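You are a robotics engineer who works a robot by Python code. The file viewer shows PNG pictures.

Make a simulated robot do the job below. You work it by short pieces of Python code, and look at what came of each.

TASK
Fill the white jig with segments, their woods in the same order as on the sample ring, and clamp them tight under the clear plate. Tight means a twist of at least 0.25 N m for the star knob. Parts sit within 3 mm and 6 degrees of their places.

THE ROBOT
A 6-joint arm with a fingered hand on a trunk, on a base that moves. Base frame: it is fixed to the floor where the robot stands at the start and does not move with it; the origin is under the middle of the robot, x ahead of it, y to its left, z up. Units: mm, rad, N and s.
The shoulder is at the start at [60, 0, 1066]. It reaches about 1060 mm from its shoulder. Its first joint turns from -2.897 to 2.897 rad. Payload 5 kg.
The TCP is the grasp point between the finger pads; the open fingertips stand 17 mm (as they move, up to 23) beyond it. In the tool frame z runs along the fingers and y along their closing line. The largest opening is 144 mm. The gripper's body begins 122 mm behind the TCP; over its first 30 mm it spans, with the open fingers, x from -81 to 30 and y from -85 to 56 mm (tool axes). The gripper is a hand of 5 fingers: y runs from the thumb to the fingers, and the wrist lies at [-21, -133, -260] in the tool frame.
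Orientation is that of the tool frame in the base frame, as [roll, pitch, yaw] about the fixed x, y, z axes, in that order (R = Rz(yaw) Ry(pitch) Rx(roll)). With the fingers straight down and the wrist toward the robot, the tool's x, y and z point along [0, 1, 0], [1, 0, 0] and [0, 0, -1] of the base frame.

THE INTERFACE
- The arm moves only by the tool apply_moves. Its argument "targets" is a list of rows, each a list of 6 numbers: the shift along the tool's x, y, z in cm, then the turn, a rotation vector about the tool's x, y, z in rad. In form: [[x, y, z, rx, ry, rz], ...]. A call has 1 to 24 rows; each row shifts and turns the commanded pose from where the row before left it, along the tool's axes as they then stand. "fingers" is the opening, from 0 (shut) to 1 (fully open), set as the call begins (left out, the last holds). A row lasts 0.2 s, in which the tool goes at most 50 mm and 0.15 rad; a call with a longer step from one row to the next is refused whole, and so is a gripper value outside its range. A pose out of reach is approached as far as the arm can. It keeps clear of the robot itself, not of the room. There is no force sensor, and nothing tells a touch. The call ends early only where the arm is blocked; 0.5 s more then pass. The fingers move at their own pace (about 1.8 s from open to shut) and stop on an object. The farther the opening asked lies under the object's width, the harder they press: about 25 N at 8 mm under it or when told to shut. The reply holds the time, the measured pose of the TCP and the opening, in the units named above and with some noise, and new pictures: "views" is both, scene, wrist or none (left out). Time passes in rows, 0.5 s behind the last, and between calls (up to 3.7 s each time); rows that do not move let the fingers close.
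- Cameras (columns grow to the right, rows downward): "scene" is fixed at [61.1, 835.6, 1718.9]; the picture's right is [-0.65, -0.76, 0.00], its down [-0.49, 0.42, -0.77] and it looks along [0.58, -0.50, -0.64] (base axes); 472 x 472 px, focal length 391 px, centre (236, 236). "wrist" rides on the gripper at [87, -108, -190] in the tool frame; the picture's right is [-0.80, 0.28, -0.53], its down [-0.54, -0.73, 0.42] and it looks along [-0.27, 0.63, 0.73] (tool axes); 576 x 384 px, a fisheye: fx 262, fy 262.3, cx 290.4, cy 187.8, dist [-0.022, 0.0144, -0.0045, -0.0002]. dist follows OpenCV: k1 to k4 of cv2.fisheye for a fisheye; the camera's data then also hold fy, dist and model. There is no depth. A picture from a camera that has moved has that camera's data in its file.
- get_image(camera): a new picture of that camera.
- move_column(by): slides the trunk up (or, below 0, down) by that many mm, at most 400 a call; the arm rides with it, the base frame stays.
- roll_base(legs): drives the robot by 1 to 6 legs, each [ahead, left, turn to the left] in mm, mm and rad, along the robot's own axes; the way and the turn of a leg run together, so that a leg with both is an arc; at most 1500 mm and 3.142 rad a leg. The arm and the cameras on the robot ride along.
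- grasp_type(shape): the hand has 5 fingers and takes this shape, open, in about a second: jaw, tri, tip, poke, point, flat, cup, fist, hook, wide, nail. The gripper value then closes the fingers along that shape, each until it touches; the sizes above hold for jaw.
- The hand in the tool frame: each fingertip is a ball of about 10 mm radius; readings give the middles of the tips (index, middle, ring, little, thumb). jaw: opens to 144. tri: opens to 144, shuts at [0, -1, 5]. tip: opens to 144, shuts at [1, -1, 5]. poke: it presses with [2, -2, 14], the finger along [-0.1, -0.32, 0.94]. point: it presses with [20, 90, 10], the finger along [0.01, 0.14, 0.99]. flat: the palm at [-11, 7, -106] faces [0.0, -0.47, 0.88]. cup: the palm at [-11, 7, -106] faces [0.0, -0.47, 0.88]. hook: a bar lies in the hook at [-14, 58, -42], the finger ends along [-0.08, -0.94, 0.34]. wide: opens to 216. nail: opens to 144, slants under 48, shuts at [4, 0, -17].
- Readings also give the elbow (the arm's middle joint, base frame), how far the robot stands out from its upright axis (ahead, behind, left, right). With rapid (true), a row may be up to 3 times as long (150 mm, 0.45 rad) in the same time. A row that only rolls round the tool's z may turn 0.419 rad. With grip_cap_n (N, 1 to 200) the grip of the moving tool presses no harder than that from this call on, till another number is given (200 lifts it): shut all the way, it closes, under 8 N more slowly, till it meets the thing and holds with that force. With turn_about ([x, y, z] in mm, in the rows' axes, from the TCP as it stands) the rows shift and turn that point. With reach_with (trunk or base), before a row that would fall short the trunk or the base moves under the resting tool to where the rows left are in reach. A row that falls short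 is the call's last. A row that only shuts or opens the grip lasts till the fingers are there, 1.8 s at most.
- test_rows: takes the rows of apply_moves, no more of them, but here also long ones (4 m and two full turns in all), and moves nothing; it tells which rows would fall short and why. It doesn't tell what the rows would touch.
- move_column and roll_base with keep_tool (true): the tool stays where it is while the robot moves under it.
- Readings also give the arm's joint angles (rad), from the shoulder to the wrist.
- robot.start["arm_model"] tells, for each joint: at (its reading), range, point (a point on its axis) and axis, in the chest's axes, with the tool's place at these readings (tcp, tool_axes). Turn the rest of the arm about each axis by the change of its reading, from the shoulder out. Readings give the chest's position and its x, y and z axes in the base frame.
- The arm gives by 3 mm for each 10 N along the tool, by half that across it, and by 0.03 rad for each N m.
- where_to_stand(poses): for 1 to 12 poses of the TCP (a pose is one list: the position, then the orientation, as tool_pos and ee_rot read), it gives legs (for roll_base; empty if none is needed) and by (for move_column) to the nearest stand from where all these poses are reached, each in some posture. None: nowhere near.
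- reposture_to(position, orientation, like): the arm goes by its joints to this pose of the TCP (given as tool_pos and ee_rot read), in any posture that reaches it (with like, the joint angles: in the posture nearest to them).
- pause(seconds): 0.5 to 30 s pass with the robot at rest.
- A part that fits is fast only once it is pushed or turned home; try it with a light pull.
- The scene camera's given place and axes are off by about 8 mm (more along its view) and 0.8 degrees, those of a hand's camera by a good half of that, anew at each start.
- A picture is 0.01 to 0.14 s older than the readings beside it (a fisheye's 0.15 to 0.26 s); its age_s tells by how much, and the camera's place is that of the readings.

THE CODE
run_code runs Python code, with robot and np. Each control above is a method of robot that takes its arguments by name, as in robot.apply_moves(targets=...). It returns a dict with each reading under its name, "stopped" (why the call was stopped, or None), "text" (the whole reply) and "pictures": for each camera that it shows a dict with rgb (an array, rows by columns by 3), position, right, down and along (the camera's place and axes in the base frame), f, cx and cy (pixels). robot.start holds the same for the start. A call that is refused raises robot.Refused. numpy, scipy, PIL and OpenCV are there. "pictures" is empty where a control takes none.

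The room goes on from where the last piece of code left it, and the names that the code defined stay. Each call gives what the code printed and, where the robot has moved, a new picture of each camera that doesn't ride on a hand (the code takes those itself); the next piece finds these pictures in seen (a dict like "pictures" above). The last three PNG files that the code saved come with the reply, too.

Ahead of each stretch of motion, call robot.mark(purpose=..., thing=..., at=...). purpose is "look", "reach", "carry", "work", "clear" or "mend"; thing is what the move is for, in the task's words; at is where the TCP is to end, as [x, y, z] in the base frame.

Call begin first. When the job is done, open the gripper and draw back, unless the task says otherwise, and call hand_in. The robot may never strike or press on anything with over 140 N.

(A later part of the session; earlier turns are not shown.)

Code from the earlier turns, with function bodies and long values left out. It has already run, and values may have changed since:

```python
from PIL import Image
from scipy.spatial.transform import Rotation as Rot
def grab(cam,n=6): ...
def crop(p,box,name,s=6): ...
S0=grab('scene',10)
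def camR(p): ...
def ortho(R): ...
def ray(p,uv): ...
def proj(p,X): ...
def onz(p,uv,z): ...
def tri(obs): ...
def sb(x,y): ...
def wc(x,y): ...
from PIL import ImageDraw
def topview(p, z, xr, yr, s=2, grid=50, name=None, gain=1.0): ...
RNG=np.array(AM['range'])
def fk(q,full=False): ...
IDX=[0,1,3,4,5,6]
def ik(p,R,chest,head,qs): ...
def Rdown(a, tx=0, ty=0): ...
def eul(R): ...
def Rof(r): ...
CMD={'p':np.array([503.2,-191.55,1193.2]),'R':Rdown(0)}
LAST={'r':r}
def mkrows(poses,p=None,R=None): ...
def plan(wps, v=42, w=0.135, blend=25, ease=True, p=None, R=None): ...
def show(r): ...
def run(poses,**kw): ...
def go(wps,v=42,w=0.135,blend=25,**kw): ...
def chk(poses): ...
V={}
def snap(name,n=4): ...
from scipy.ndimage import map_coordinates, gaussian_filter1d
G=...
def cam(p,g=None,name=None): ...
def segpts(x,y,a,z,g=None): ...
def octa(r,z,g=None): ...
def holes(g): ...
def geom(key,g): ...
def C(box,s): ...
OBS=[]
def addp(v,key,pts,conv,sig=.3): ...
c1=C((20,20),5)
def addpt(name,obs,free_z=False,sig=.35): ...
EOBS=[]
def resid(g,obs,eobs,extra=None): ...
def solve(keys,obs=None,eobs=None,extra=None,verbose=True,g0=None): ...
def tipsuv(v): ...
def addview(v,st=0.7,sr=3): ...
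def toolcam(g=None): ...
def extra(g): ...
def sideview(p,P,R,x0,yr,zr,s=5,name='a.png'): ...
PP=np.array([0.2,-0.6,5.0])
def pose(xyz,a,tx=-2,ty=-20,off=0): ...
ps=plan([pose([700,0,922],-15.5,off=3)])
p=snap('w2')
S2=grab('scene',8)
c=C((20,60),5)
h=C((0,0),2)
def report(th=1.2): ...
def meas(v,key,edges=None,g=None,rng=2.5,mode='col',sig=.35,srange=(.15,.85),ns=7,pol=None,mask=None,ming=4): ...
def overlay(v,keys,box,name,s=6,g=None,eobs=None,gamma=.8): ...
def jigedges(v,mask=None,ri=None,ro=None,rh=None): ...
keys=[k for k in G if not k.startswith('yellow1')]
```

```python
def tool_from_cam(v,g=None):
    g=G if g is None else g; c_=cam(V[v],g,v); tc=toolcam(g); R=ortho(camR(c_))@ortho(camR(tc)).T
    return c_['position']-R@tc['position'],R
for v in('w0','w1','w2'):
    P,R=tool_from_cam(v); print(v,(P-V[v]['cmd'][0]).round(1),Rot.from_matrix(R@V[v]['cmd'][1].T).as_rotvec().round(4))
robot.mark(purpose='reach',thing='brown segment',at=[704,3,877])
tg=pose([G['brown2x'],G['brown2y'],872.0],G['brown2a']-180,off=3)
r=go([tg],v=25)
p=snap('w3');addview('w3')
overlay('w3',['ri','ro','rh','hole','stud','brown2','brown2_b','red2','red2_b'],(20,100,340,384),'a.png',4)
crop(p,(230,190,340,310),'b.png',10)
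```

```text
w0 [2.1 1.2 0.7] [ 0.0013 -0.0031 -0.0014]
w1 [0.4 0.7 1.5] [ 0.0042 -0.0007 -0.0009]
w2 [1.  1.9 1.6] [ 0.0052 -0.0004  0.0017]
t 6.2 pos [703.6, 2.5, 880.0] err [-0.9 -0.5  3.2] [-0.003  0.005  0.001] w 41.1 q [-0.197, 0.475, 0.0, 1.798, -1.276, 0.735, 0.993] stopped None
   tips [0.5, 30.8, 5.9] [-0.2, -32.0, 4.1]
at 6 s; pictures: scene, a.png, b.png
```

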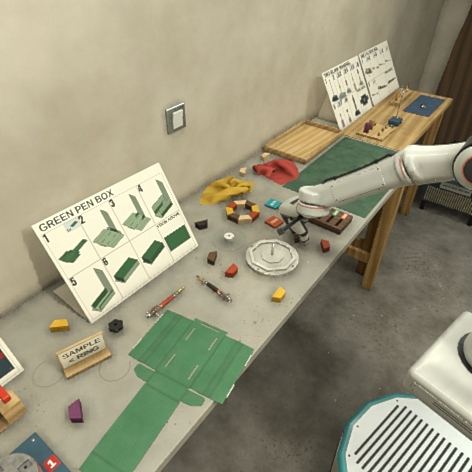

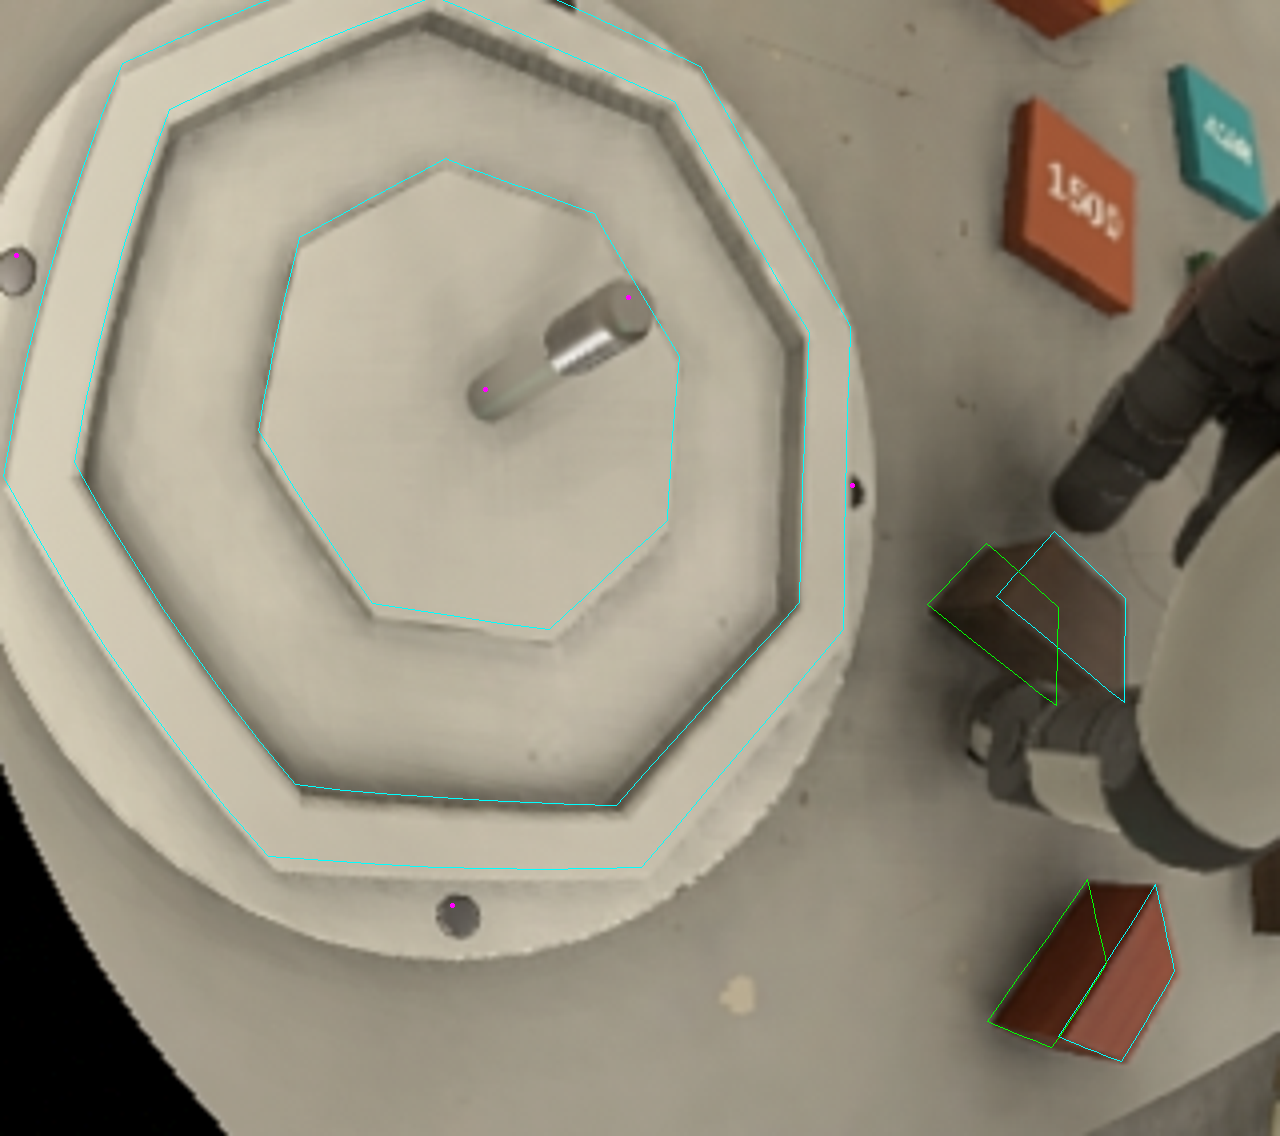

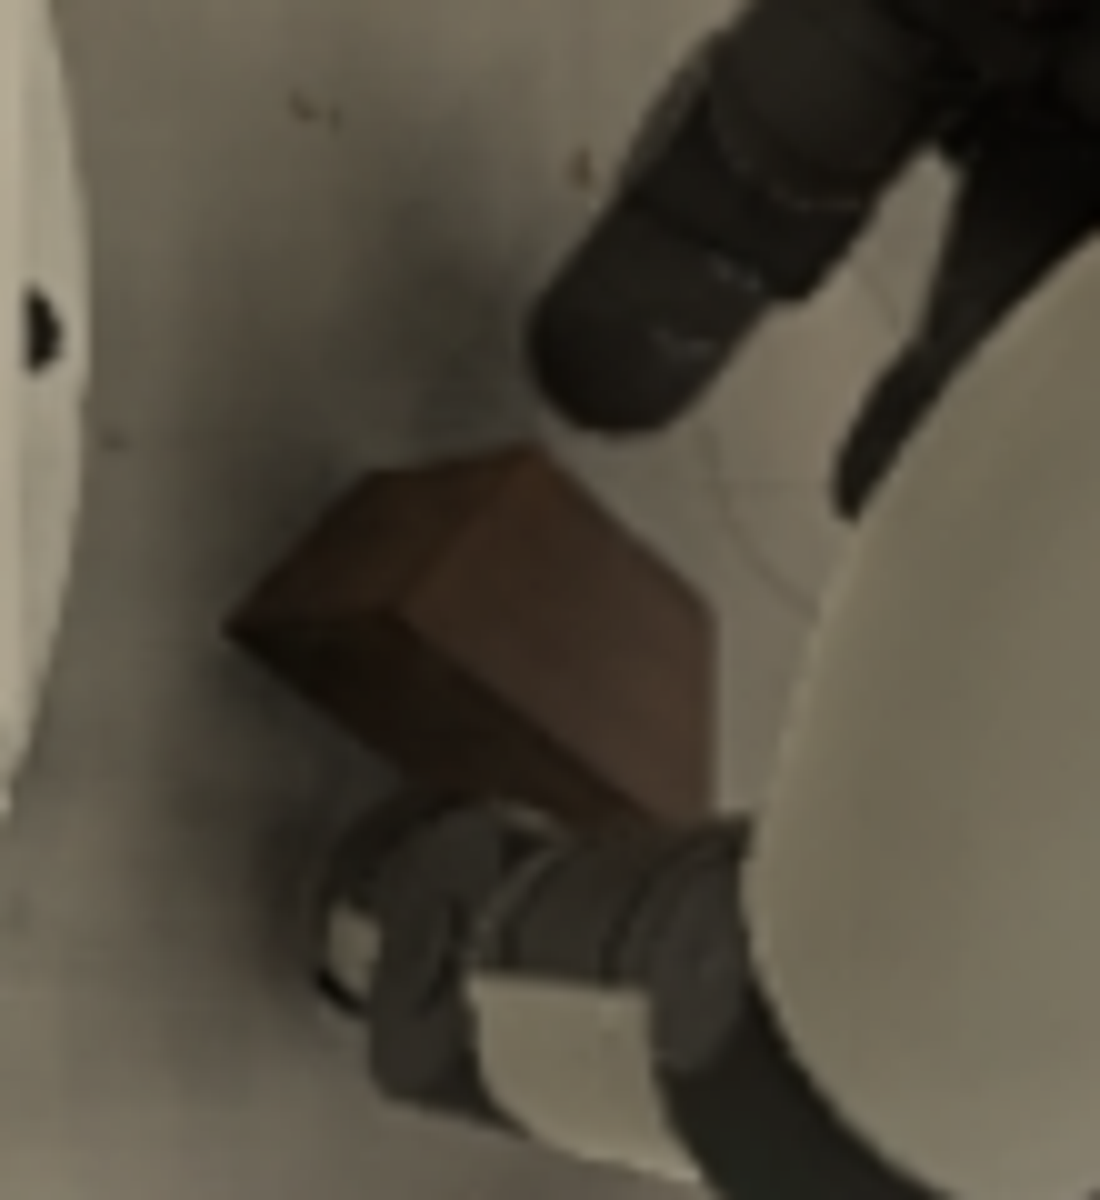

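```python
c=C((20,100),4)
addp('w3','hole',{1:(15,271),2:(458,916)},c,.4);addp('w3','ptA',{0:(738,996)},c,.5);addp('w3','stud',{0:(630,311),1:(487,403)},c,.8)
addp('w3','ptK',{0:(803,797)},c,.5);addp('w3','ptC',{0:(1073,428)},c,.5)
addp('w3','ri',{0:(668,112),1:(430,8),2:(168,122),3:(78,480),4:(299,800),5:(621,818),6:(801,612),7:(808,341)},c,1.2)
c=C((230,190),10)
addp('w3','brown2',{0:(398,606),2:(717,615),3:(533,441)},c,.5);addp('w3','brown2_b',{0:(219,631),3:(370,472)},c,.5)
vk=lambda v:['%s_%d'%(v,i) for i in range(6)]
solve(vk('w3'),[o for o in OBS if o[0]=='w3'],[],verbose=False)
EOBS+=jigedges('w3')+meas('w3','red2')+meas('w3','brown2',[(0,.1,.6),(1,.3,.85),2,3],ming=2)
keys=[k for k in G if not k.startswith('yellow1')]
solve(keys,extra=extra)
def vrep(vs):
  for v in vs:
    P,R=tool_from_cam(v); print(v,[round(float(G[k]),1) for k in vk(v)],'tool-cmd',(P-V[v]['cmd'][0]).round(1),Rot.from_matrix(R@V[v]['cmd'][1].T).as_rotvec().round(4),'read-cmd',(V[v]['r']['tool_pos']-V[v]['cmd'][0]).round(1))
vrep(['w0','w1','w2','w3']);report()
P,R=tool_from_cam('w3');print(P+R@PP)
```

```text
rms 0.66 n 1460 zt=857.2(1.6) L=24.3(0.1) W=23.4(0.1) H=21.1(0.2) jx=692.6(1.3) jy=137.3(1.7) ja=12.6(0.2) ri=60.4(0.2) ro=70.5(0.2) zr=877.7(1.6) rh=34.5(0.1) zh=875.3(1.6) zf=871.4(1.6) rhole=77.3(0.3) ahole=-0.1(0.1) zs=924.1(1.7) w0=3.1(0.9) s0=8.3(5.6) w1=-3.3(1.3) s1=1.6(4.2) w2=0.1(2.3) s2=9.0(5.7) w3=6.0(3.2) s3=8.8(3.2) w4=-0.2(2.1) s4=-3.8(4.3) w5=8.9(3.1) s5=-10.8(4.2) brown2x=702.5(1.2) brown2y=-1.3(1.5) brown2a=165.0(0.4) red2x=616.0(1.2) red2y=-34.8(1.5) red2a=50.4(0.4) red1x=722.4(1.6) red1y=278.6(2.1) red1a=17.5(0.6) brown1x=810.2(1.7) brown1y=289.7(2.2) brown1a=220.8(0.9) ptHubz=879.1(2.0) ptPenz=863.5(2.3) ptRedTz=864.6(2.2) ptTealz=864.2(2.3) ptCrz=874.7(3.2) ptMatz=855.2(3.8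)
w0 [0.4, 0.0, -0.3, 0.8, 1.7, 2.6] tool-cmd [2.  1.2 0.6] [ 0.0006 -0.0022 -0.0005] read-cmd [ 0.1  0.1 -0.1]
w1 [-1.1, 0.2, 0.6, 0.6, 0.6, -2.0] tool-cmd [0.2 0.5 1.4] [ 0.0036  0.0002 -0.    ] read-cmd [-0.9 -1.9  1.9]
w2 [0.5, 0.4, -0.0, -1.8, -5.7, -1.6] tool-cmd [0.7 1.6 1.5] [0.0046 0.0007 0.0023] read-cmd [ 0.4 -1.   2.7]
w3 [0.0, -0.7, -0.2, 1.0, 1.0, 4.6] tool-cmd [0.9 2.  2.1] [ 0.0006  0.001  -0.0016] read-cmd [-0.9 -0.5  3.2]
w1 rh 3 [-0.3  1.4]
w0 ri 2 [ 0.9 -0.8]
w2 ri 0 [-1.2 -0.1]
w2 ri 4 [ 0.1 -1.4]
w2 ri 5 [-1.8 -0.6]
w2 ri 6 [ 1.  -1.7]
w2 ro 0 [-0.6  1.4]
w2 ro 6 [ 0.3 -1.8]
w2 brown2 0 [-1.  1.]
[704.56554542   3.64185953 874.05547469]
at 6 s; pictures: none, as the robot has not moved
```

```python
r=run([(CMD['p']+np.array([-.5,-.5,-2.2]),CMD['R'])]+[(CMD['p']+np.array([-.5,-.5,-2.2]),CMD['R'])]*2,fingers=0.0,grip_cap_n=9)
print(r['text'])
p=snap('w4');addview('w4')
overlay('w4',['ri','ro','rh','hole','stud','brown2','brown2_b','red2','red2_b'],(20,100,340,384),'a.png',4)
def cropg(p,box,name,s=10,gamma=.6):
    im=Image.fromarray((255*(p['rgb']/255.)**gamma).astype(np.uint8)).crop(box); im.resize((im.width*s,im.height*s),Image.BICUBIC).save(name)
cropg(p,(230,190,340,310),'b.png',10)
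```

```text
t 7.3 pos [703.6, 2.4, 879.8] err [-0.4 -0.1  5.2] [0.001 0.007 0.   ] w 13.5 q [-0.195, 0.476, 0.0, 1.794, -1.269, 0.735, 0.984] stopped None
   tips [1.4, 17.7, 6.8] [-1.9, -24.2, 5.2]
time_s: 7.3
tool_pos: [703.6, 2.4, 879.8]
ee_rot: [3.112, 0.35, 1.298]
gripper_width: 13.5
shape: tip
fingertips: [[1.4, 17.7, 6.8], [-12.2, -5.8, -66.7], [-35.0, -10.2, -77.8], [-52.3, -11.0, -88.4], [-1.9, -24.2, 5.2]]
joint angles: [-0.195, 0.476, 0.0, 1.794, -1.269, 0.735, 0.984]
elbow: [251.5, 38.5, 1360.3]
joints allow a turn about the tool's z of: [2.094, -0.349]
trunk travel left (down, up): [-475.0, 115.0]
robot x, y, heading: [-3.7, -3.6, 0.001]
stands out: [772.0, 319.0, 319.0, 319.0]
chest position: [0.4, 1.7, 1065.6]
chest axes: [[1.0, 0.0, -0.0008], [0.0, 1.0, -0.0007], [0.0008, 0.0007, 1.0]]
at 7 s; pictures: scene, a.png, b.png
```

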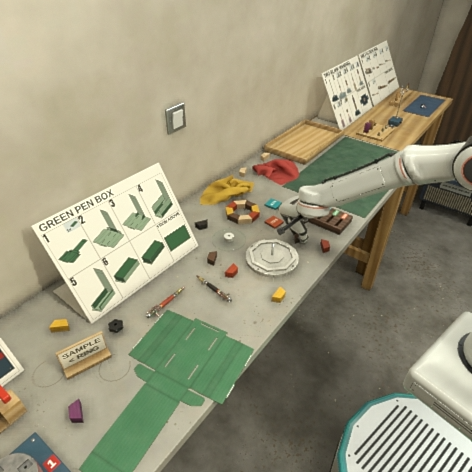

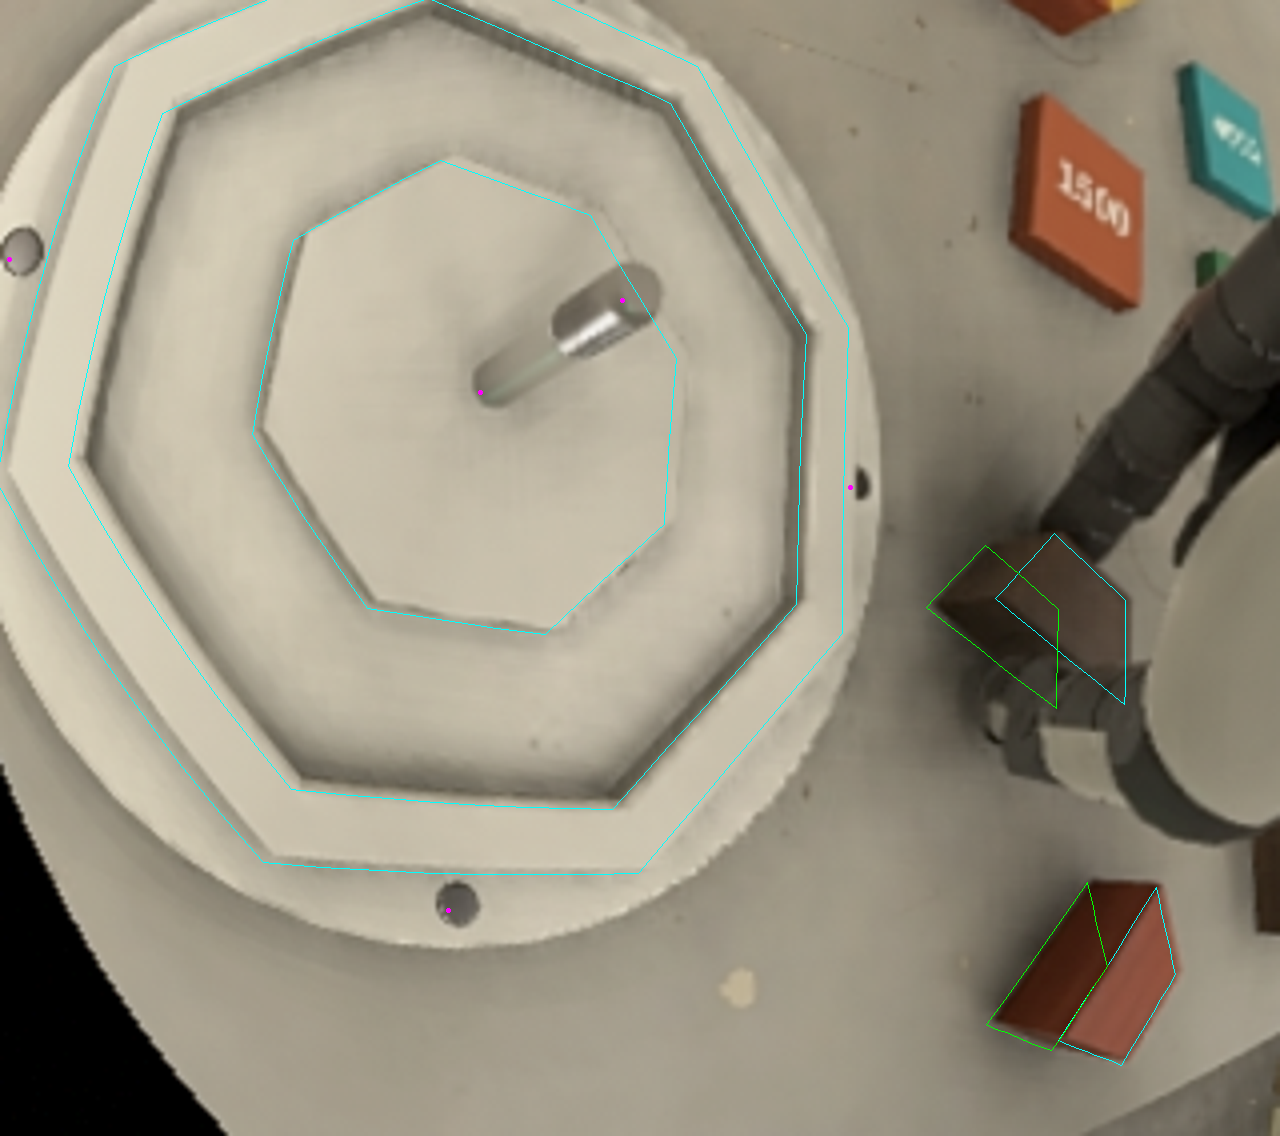

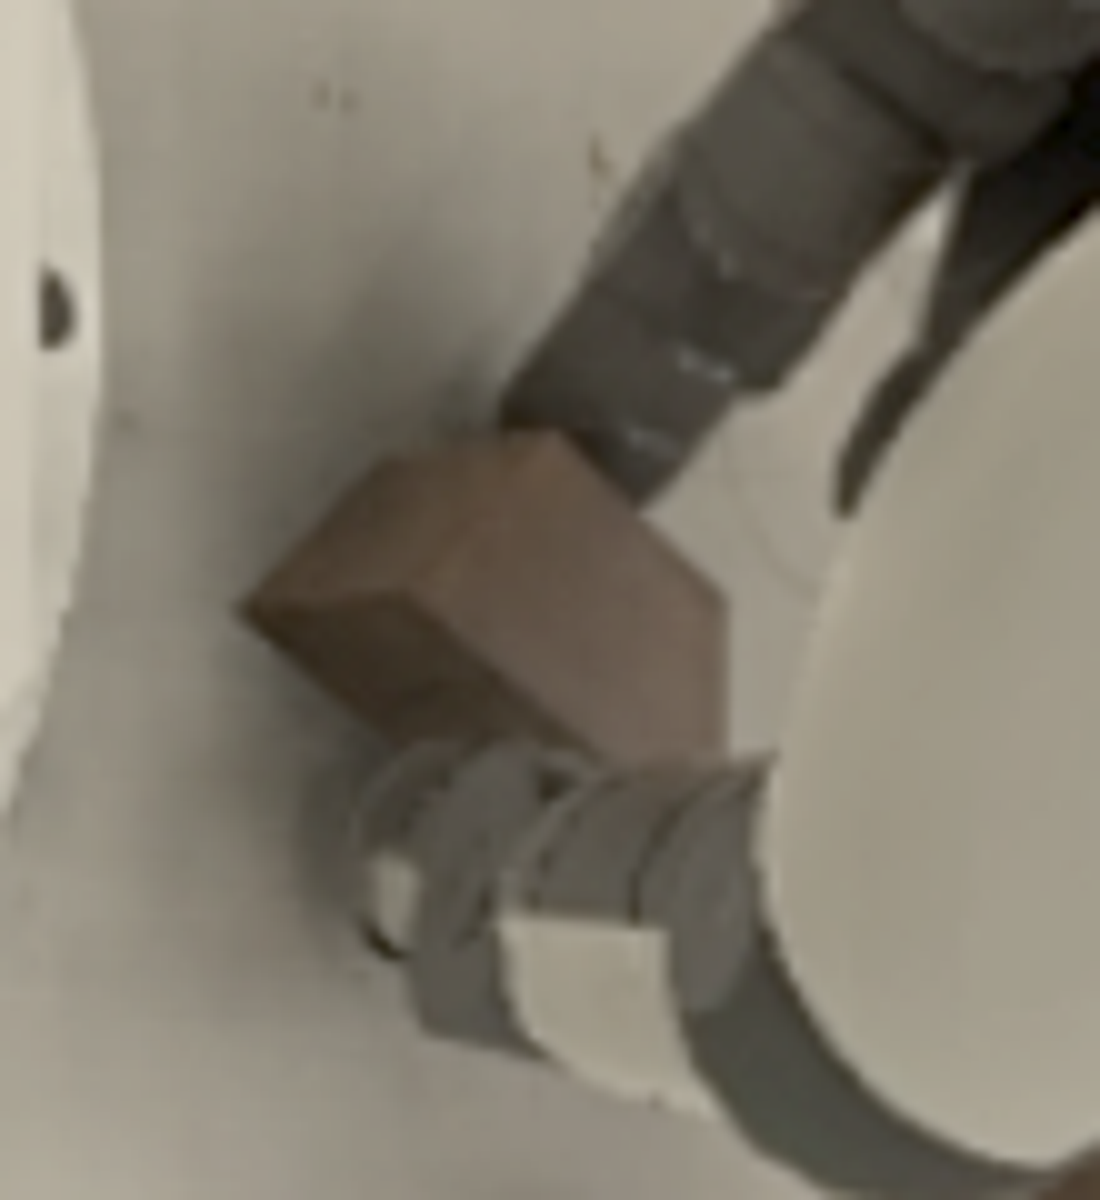

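```python
def register(v,mask=None,ri=None,ro=None,rh=None,extraedges=None,st=2,sr=6,its=(6,3,2)):
    addview(v,st,sr)
    for rng in its:
        e=meas(v,'ri',ri,pol=1,mask=mask,rng=rng)+meas(v,'ro',ro,pol=-1,mask=mask,rng=rng)+meas(v,'rh',rh,pol=-1,mask=mask,ming=3,rng=rng)
        if extraedges: e+=extraedges(rng)
        s=solve(vk(v),[o for o in OBS if o[0]==v],e,verbose=False)
    print(v,'rms',np.sqrt(np.mean(s.fun**2)).round(2),len(s.fun)); vrep([v]); return e
c=C((20,100),4)
addp('w4','hole',{1:(22,251),2:(458,903)},c,.4);addp('w4','ptA',{0:(739,988)},c,.5);addp('w4','ptK',{0:(806,791)},c,.5)
e4=register('w4',extraedges=lambda rng:meas('w4','red2',rng=rng))
P,R=tool_from_cam('w4');print(P+R@PP)
# general 6-dof held segment
_geom=geom
def heldpts(g,key,bottom=False):
    k=key; Rr=Rot.from_rotvec(np.radians([g[k+'rx'],g[k+'ry'],0])).as_matrix()
    P=segpts(0,0,g[k+'a'],(-.5 if bottom else .5)*g['H'],g)@Rr.T
    return P+np.array([g[k+'x'],g[k+'y'],g[k+'z']+g['H']/2])
def geom(key,g):
    if key.startswith('hd'): return heldpts(g,key.replace('_b',''),key.endswith('_b'))
    return _geom(key,g)
G.update(hdx=G['brown2x'],hdy=G['brown2y'],hda=G['brown2a'],hdz=G['zt'],hdrx=0.,hdry=0.)
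c=C((230,190),10);O=[]
for k,i,xy in [('hd',0,(408,590)),('hd',2,(729,603)),('hd',3,(548,424)),('hd_b',0,(235,606)),('hd_b',3,(382,464))]: O.append(('w4',k,i,np.array(c(*xy)),.5))
solve(['hdx','hdy','hda'],O,[])
e=meas('w4','hd',[(0,.1,.55),(1,.35,.85),2,3],ming=1.5,rng=2)+meas('w4','hd_b',[(0,.1,.4),3],ming=1.5,rng=2)
solve(['hdx','hdy','hda'],O,e)
g=dict(G);solve(['hdx','hdy','hda','hdrx','hdry'],O,e,g0=g)
overlay('w4',['hd','hd_b'],(230,190,340,310),'b.png',10,eobs=e,gamma=.6)
```

```text
w4 rms 0.63 206
w4 [-0.9, 1.1, -1.1, 3.9, -3.4, -3.0] tool-cmd [0.3 2.4 2.7] [0.0023 0.0077 0.0055] read-cmd [-0.4 -0.1  5.2]
[703.46317213   3.52336148 872.47063856]
rms 0.63 n 10 hdx=702.3(0.3) hdy=-1.1(0.3) hda=164.3(0.7)
rms 0.69 n 52 hdx=702.4(0.1) hdy=-1.1(0.1) hda=165.1(0.6)
rms 0.65 n 52 hdx=702.4(0.2) hdy=-1.0(0.2) hda=165.3(0.6) hdrx=0.7(0.5) hdry=0.1(0.6)
at 7 s; pictures: b.png
```

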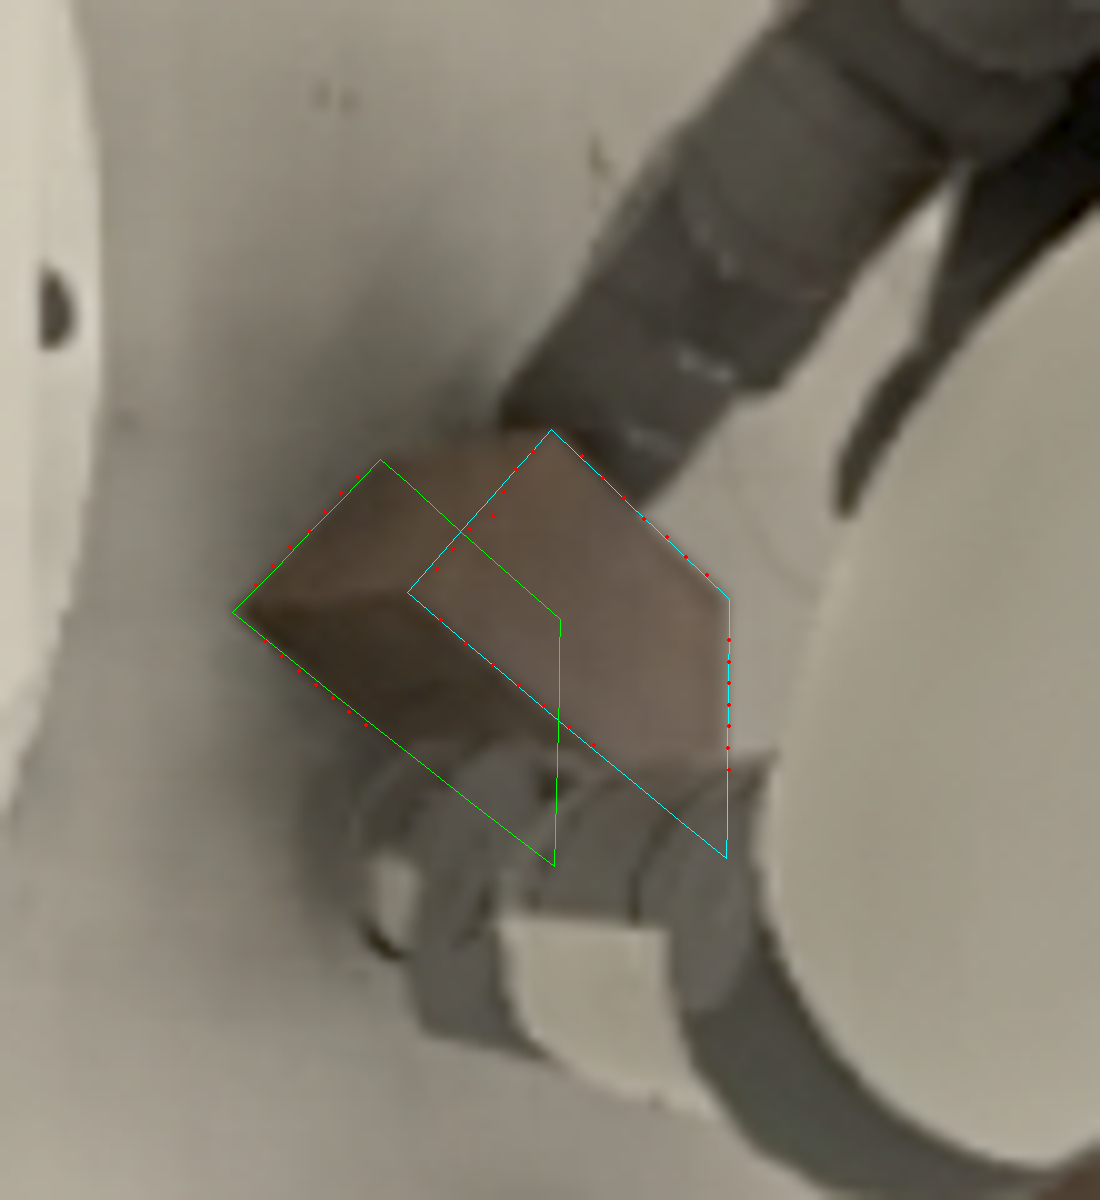

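```python
def T(p,R): M=np.eye(4);M[:3,:3]=R;M[:3,3]=p;return M
def segT(x,y,a,z,rx=0,ry=0): return T([x,y,z+G['H']/2],Rot.from_rotvec(np.radians([rx,ry,0])).as_matrix()@Rot.from_euler('z',a,degrees=True).as_matrix())
def grip_from(v,g=None):
    g=G if g is None else g
    return np.linalg.inv(T(*tool_from_cam(v)))@segT(g['hdx'],g['hdy'],g['hda'],g['hdz'],g['hdrx'],g['hdry'])
GRIP=grip_from('w4');print(GRIP.round(3))
def slot(k,r=47.8): 
    a=G['ja']+45*k; return G['jx']+r*np.cos(np.radians(a)),G['jy']+r*np.sin(np.radians(a)),a
seq=[('pB2',[702,0,872],-15),('B k2',slot(2)[:2]+(890,),-77.4),('pY1',[558,240,872],18),('Y k1',slot(1)[:2]+(890,),57.6),('pR1',[722,279,872],17.5),('R k0',slot(0)[:2]+(890,),12.6),
('pC1',[1158,-143,872],40),('C k7',slot(7)[:2]+(890,),147.6),('pB1',[810,290,872],41),('B k6',slot(6)[:2]+(890,),102.6),('pC2',[1195,-310,872],15),('C k3',slot(3)[:2]+(890,),-32.4),('pR2',[616,-35,872],50.4),('R k4',slot(4)[:2]+(890,),192.6)]
for b,cz in [((285,-255),1065),((285,-255),950),((150,0),1065)]:
    print(b,cz)
    q=np.array([0,.4,0,1.8,-1.2,.8,1.]);ch=np.r_[b,cz];prev=None
    for nm,p_,a in seq:
        mx=0;m5=9
        if prev is None: q,e=ik(*pose(p_,a),ch,0,q)
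        else:
            n=12
            for s in np.linspace(0,1,n+1)[1:]:
                q2,e=ik(*pose(np.array(prev[0])*(1-s)+np.array(p_)*s+[0,0,60*np.sin(np.pi*s)],prev[1]*(1-s)+a*s),ch,0,q); mx=max(mx,abs(q2-q).max());q=q2;m5=min(m5,abs(q[5]))
        prev=(p_,a);print('  ',nm,q.round(2),round(e,1),round(mx,2),round(m5,2))
```

```text
[[-7.0000e-03 -9.4000e-01 -3.4200e-01 -2.6820e+00]
 [-1.0000e+00 -2.0000e-03  2.7000e-02 -5.8700e-01]
 [-2.6000e-02  3.4200e-01 -9.3900e-01  1.1079e+01]
 [ 0.0000e+00  0.0000e+00  0.0000e+00  1.0000e+00]]
(285, -255) 1065
   pB2 [-0.98  0.25  0.    2.15 -1.24  1.24  1.38] 0.0 0 9
   B k2 [-1.01  0.91  0.    1.02 -1.23  2.47  1.28] 0.0 0.12 1.36
   pY1 [-1.46  0.45  0.    1.85 -1.25  1.24  1.24] 0.0 0.13 1.24
   Y k1 [-0.97  0.19  0.    2.16 -1.4   0.31  1.  ] 0.0 0.1 0.31
   pR1 [-1.19  0.64  0.    1.54 -1.24  1.13  1.02] 0.0 0.11 0.39
   R k0 [-1.07  0.38  0.    1.91 -1.28  1.03  1.14] 0.0 0.05 1.03
   pC1 [-0.11  0.81  0.    1.25  0.24  0.41 -1.08] 0.0 0.34 0.32
   C k7 [-0.48  0.42  0.    1.82  0.41  1.36 -3.  ] 9.1 0.38 0.46
   pB1 [-1.02  0.62  0.    1.57 -1.16  0.65  0.78] 0.0 0.89 0.23
   B k6 [-0.54  0.07  0.    2.32  1.09  0.66 -2.58] 0.0 0.6 0.2
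   pC2 [ 0.03  0.91  0.    1.07 -0.32  0.48 -0.38] 0.0 0.32 0.34
   C k3 [-1.18  0.6   0.    1.55 -1.17  1.8   1.29] 0.0 0.38 0.45
   pR2 [-0.89 -0.21  0.    2.57 -0.95  0.48  0.51] 49.7 0.29 0.48
   R k4 [-0.8   0.41  0.    1.77 -0.02  1.51 -3.  ] 82.7 0.99 0.34
(285, -255) 950
   pB2 [-0.98  0.06  0.    2.05 -1.23  1.47  1.07] 0.0 0 9
   B k2 [-1.01  0.78  0.    0.96 -1.59  2.86  0.89] 9.5 0.15 1.6
   pY1 [-1.46  0.29  0.    1.76 -1.23  1.45  0.96] 0.0 0.15 1.45
   Y k1 [-0.97  0.02  0.    2.05 -0.77  0.5   0.23] 0.0 0.1 0.5
   pR1 [-1.19  0.51  0.    1.45 -1.19  1.31  0.76] 0.0 0.09 0.6
   R k0 [-1.07  0.22  0.    1.8  -1.19  1.22  0.83] 0.0 0.05 1.22
   pC1 [-0.11  0.7   0.    1.14  0.05  0.66 -1.01] 0.0 0.2 0.59
   C k7 [-0.46  0.28  0.    1.73  0.29  1.61 -2.97] 0.0 0.28 0.69
   pB1 [-1.02  0.49  0.    1.48 -0.97  0.83  0.44] 0.0 0.46 0.52
   B k6 [-0.54 -0.12  0.    2.2   0.67  0.84 -2.17] 0.0 0.28 0.52
   pC2 [ 0.03  0.82  0.    0.94 -0.32  0.74 -0.52] 0.0 0.24 0.61
   C k3 [-1.18  0.48  0.    1.44 -1.31  2.07  1.02] 0.0 0.27 0.7
   pR2 [-0.88 -0.59  0.    2.57 -0.69  0.69  0.06] 18.1 0.33 0.69
   R k4 [-0.79  0.25  0.    1.69 -0.09  1.74 -3.  ] 84.9 0.63 0.59
(150, 0) 1065
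   pB2 [-0.27  0.15  0.    2.28 -1.46  0.72  1.29] 0.0 0 9
   B k2 [-0.58  0.64  0.    1.49 -1.14  1.94  1.34] 0.0 0.13 0.85
   pY1 [-0.94 -0.    0.    2.47 -1.47  0.77  1.36] 0.0 0.12 0.77
   Y k1 [-0.25  0.1   0.    2.28  1.37  0.27 -2.28] 0.0 0.83 0.11
   pR1 [-0.71  0.33  0.    2.03 -1.39  0.64  1.14] 0.0 0.71 0.13
   R k0 [-0.46  0.18  0.    2.18 -1.41  0.52  1.1 ] 0.0 0.08 0.52
   pC1 [ 0.22  1.41  0.    0.21  0.22  0.9  -1.46] 30.0 0.56 0.29
   C k7 [-0.08  0.52  0.    1.6   0.02  1.56 -3.  ] 70.1 0.41 1.11
   pB1 [-0.51  0.43  0.    1.88 -1.05  0.19  0.58] 0.0 1.27 0.11
   B k6 [ 0.14  0.28  0.    2.05  0.61  1.19 -2.97] 0.0 0.97 0.12
   pC2 [ 0.32  1.45  0.    0.21  0.07  0.57 -0.97] 71.8 0.39 0.57
   C k3 [-0.69  0.3   0.    2.02 -1.23  1.3   1.3 ] 0.0 0.68 0.59
   pR2 [ 0.36 -0.11  0.    2.57  1.16  0.64 -2.66] 6.3 1.15 0.2
   R k4 [-0.43  0.31  0.    1.93 -0.35  1.39 -3.  ] 149.6 0.19 0.81
at 7 s; pictures: none, as the robot has not moved
```

```python
def arange_(b,cz,pf,ty=-20):
    ch=np.r_[b,cz]; P=pf(0); a0=np.degrees(np.arctan2(P[1]-b[1],P[0]-b[0]-60)); out=[];m5=9
    for sg in(-1,1):
        q=np.array([0,.4,0,1.8,-1.,.8,1.]); a=a0-20; last=None
        for it in range(40):
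            q,e=ik(*pose(pf(a),a,ty=ty),ch,0,q)
            if e>1 or (np.minimum(q-RNG[:,0],RNG[:,1]-q)[IDX]<.08).any() or q[3]<.5: break
            last=a; m5=min(m5,abs(q[5])); a+=sg*7
        out.append(None if last is None else round(last))
    return out,round(m5,2)
def jp(s): return lambda a:(G['jx']+s*48*np.cos(np.radians(a)),G['jy']+s*48*np.sin(np.radians(a)),890)
for b in [(0,0),(100,0),(150,0),(285,-255),(147,242)]:
    for cz in(1065,960):
        print(b,cz,'thumb-in',arange_(b,cz,jp(1)),'index-in',arange_(b,cz,jp(-1)),'red2',arange_(b,cz,lambda a:(616,-35,872)),'y1',arange_(b,cz,lambda a:(558,240,872)))
topview(cam(S0),878,(800,940),(700,850),6,name='a.png',grid=20)
```

```text
(0, 0) 1065 thumb-in ([-100, 117], np.float64(0.17)) index-in ([-77, 105], np.float64(0.06)) red2 ([-234, 242], np.float64(0.06)) y1 ([-204, 272], np.float64(0.06))
(0, 0) 960 thumb-in ([-86, 117], np.float64(0.43)) index-in ([-70, 112], np.float64(0.35)) red2 ([-122, 95], np.float64(0.28)) y1 ([-92, 125], np.float64(0.28))
(100, 0) 1065 thumb-in ([-210, 252], np.float64(0.05)) index-in ([-116, 185], np.float64(0.03)) red2 ([-241, -3], np.float64(0.46)) y1 ([-206, 32], np.float64(0.46))
(100, 0) 960 thumb-in ([-119, 119], np.float64(0.35)) index-in ([-95, 108], np.float64(0.33)) red2 ([-234, 88], np.float64(0.3)) y1 ([-199, 123], np.float64(0.29))
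(150, 0) 1065 thumb-in ([-215, 247], np.float64(0.02)) index-in ([-219, 19], np.float64(0.44)) red2 ([-242, -25], np.float64(0.84)) y1 ([-202, 15], np.float64(0.83))
(150, 0) 960 thumb-in ([-208, 114], np.float64(0.33)) index-in ([-107, 110], np.float64(0.36)) red2 ([-242, -11], np.float64(0.78)) y1 ([-202, 36], np.float64(0.63))
(285, -255) 1065 thumb-in ([-178, 284], np.float64(0.03)) index-in ([-100, 243], np.float64(0.07)) red2 ([None, None], 9) y1 ([-163, 313], np.float64(0.07))
(285, -255) 960 thumb-in ([-178, 151], np.float64(0.34)) index-in ([-65, 138], np.float64(0.35)) red2 ([None, None], 9) y1 ([-58, 166], np.float64(0.28))
(147, 242) 1065 thumb-in ([-241, 221], np.float64(0.06)) index-in ([-250, -12], np.float64(0.5)) red2 ([-264, -12], np.float64(0.1)) y1 ([None, None], 9)
(147, 242) 960 thumb-in ([-241, 88], np.float64(0.34)) index-in ([-131, 79], np.float64(0.36)) red2 ([-264, 58], np.float64(0.28)) y1 ([None, None], 9)
at 7 s; pictures: a.png
```

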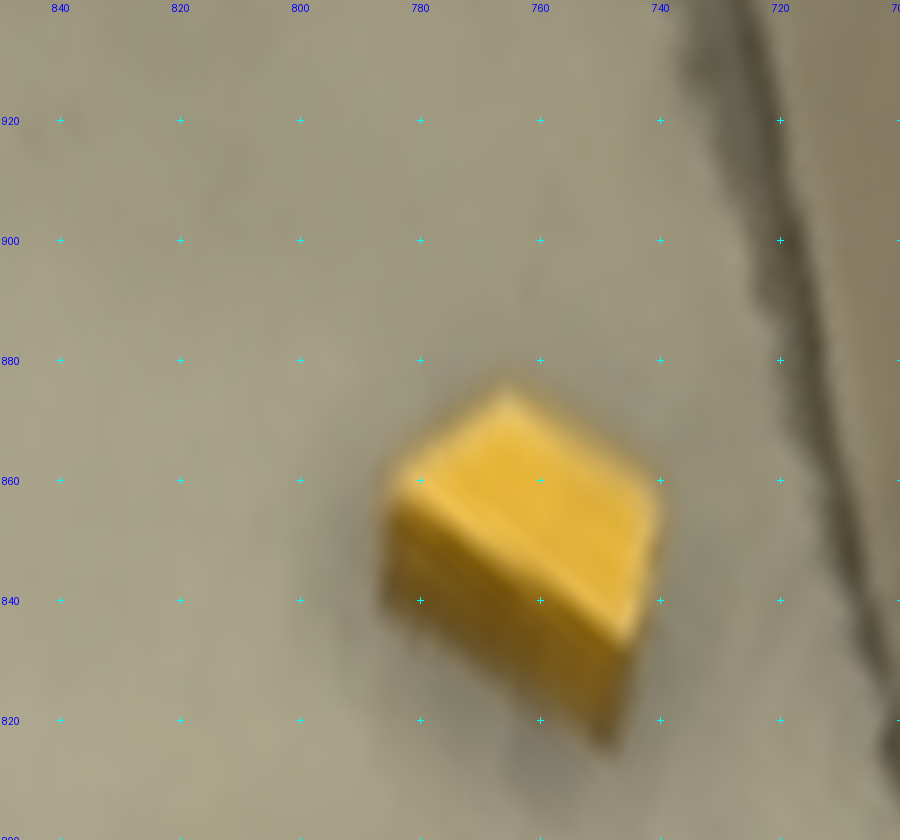

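```python
def evalseq(seq,b,cz,q=None,n=5,verbose=False,head=0):
    q=np.array([0,.4,0,1.8,-1.2,.8,1.]) if q is None else q; ch=np.r_[b,cz];prev=None;marg=9;m5=9;me=0
    for nm,p_,a in seq:
        pts=[(np.array(p_),a)] if prev is None else [(np.array(prev[0])*(1-s)+np.array(p_)*s+[0,0,70*np.sin(np.pi*s)**.5 if s<1 else 0],prev[1]*(1-s)+a*s) for s in np.linspace(0,1,n+1)[1:]]
        for P,aa in pts:
            q,e=ik(*pose(P,aa),ch,head,q); me=max(me,e); m5=min(m5,abs(q[5])); marg=min(marg,np.minimum(q-RNG[:,0],RNG[:,1]-q)[IDX].min(),q[3]-.4)
            if e>3 and not verbose: return -1,m5,me
        prev=(p_,a)
        if verbose: print('  ',nm,q.round(2),round(e,1))
    return round(float(marg),2),round(float(m5),2),round(float(me),1)
sl=lambda k:slot(k)[:2]+(890,)
seq1=[('pB2',[702,0,872],-15),('B k1',sl(1),-122.4),('pY1',[558,240,872],18),('Y k0',sl(0),12.6),('pR2',[616,-35,872],50.4),('R k7',sl(7),-32.4)]
for b in [(100,0),(100,100),(130,100),(80,200),(130,200),(140,260)]:
    print(b,[(cz,evalseq(seq1,b,cz)) for cz in(1065,1010,960)])
seqR=[('pC1',[1148,-143,872],40),('C k6',sl(6),102.6),('pB1',[810,290,872],41),('B k5',sl(5),57.6),('pC2',[1180,-305,872],15),('C k2',sl(2),-77.4),('pR1',[722,279,872],17.5),('R k3',sl(3),147.6)]
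for b in [(285,-255),(275,-200),(300,-220),(290,-300)]:
    print(b,[(cz,evalseq(seqR,b,cz,q=np.array([0,.9,0,1,0,.5,-.5]))) for cz in(1030,990,950)])
```

```text
(100, 0) [(1065, (0.0, 0.22, 2.1)), (1010, (-1, np.float64(0.7765699273464267), np.float64(12.988764218199375))), (960, (-1, np.float64(0.8551591009572937), np.float64(11.822150305358361)))]
(100, 100) [(1065, (0.0, 0.18, 0.0)), (1010, (0.05, 0.35, 0.0)), (960, (-1, np.float64(0.6662103859279843), np.float64(10.652202071538019)))]
(130, 100) [(1065, (-1, np.float64(0.5270222294325142), np.float64(13.14133751211192))), (1010, (-1, np.float64(0.5798688655633109), np.float64(3.5844327844598753))), (960, (0.0, 0.49, 0.9))]
(80, 200) [(1065, (-1, np.float64(0.27043541579887836), np.float64(12.2898351073398))), (1010, (0.0, 0.25, 2.6)), (960, (-1, np.float64(0.5097937415590339), np.float64(6.333875329748571)))]
(130, 200) [(1065, (-1, np.float64(0.3389830730634368), np.float64(38.809118929160704))), (1010, (-1, np.float64(0.3848866245310111), np.float64(27.268584751181187))), (960, (-1, np.float64(0.4740489869003206), np.float64(12.42853943558681)))]
(140, 260) [(1065, (-1, np.float64(0.22617426132385063), np.float64(49.33645251731812))), (1010, (-1, np.float64(0.2760428118061089), np.float64(36.83588625275012))), (960, (-1, np.float64(0.38026422167496826), np.float64(21.101358582366096)))]
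(285, -255) [(1030, (0.08, 0.32, 0.0)), (990, (0.03, 0.4, 0.0)), (950, (-1, np.float64(0.500415391035234), np.float64(9.48968531024948)))]
(275, -200) [(1030, (0.0, 0.22, 2.0)), (990, (0.03, 0.33, 0.0)), (950, (0.07, 0.45, 0.0))]
(300, -220) [(1030, (0.03, 0.3, 0.0)), (990, (0.09, 0.4, 0.0)), (950, (0.07, 0.51, 0.0))]
(290, -300) [(1030, (-1, np.float64(0.34169959540106737), np.float64(4.992242653973045))), (990, (-1, np.float64(0.45157537638766815), np.float64(13.663807358697992))), (950, (-1, np.float64(0.544748787882992), np.float64(23.54396601589625)))]
at 7 s; pictures: none, as the robot has not moved
```

```python
BIAS=np.array([.9,1.5,1.7]); RB=np.array([.002,0,0])
def segpose(x,y,a,z,grip=None):
    M=segT(x,y,a,z)@np.linalg.inv(GRIP if grip is None else grip)
    return M[:3,3]-BIAS,Rot.from_rotvec(-RB).as_matrix()@M[:3,:3]
x,y,a=slot(5); hv=segpose(x,y,a,886)
robot.mark(purpose='carry',thing='brown segment',at=[float(v) for v in segpose(x,y,a,G['zf'])[0].round()])
r=go([(CMD['p']+[0,0,45],CMD['R'])],v=25)
r=robot.move_column(by=-100,keep_tool=True);LAST['r']=r;show(r);print(r['chest position'])
mid=segpose(*slot(5,62)[:2],a-12,905)
ps=plan([mid,hv],v=35);chk(ps)
r=run(ps)
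p=snap('w5');addview('w5')
overlay('w5',['ri','ro','rh','hole','stud'],(120,60,440,344),'a.png',4)
```

```text
t 8.4 pos [703.2, 0.8, 920.6] err [-0.8 -1.7  1. ] [-0.002  0.004  0.003] w 18.2 q [-0.195, 0.408, 0.0, 1.78, -1.197, 0.782, 0.86] stopped None
   tips [1.2, 17.3, 5.7] [-0.6, -23.9, 4.5]
t 10.6 pos [703.1, 1.2, 921.1] err [-0.9 -1.3  1.5] [-0.002  0.004  0.001] w 18.2 q [-0.195, 0.298, 0.0, 1.677, -1.058, 0.941, 0.567] stopped None
   tips [1.2, 17.3, 5.7] [-0.6, -23.9, 4.5]
[1.7, 1.1, 968.4]
rows 11 max dq 0.37 max err 0.0 min|q5| 0.42 end q [-0.04  0.14  0.    1.93  0.61  0.63 -1.81]
t 13.8 pos [659.5, 98.2, 906.4] err [-1.4 -0.9  2. ] [-0.005  0.    -0.003] w 15.6 q [-0.038, 0.133, 0.0, 1.929, 0.592, 0.628, -1.794] stopped None
   tips [0.5, 18.7, 6.5] [-1.3, -23.0, 5.0]
at 14 s; pictures: scene, a.png
```

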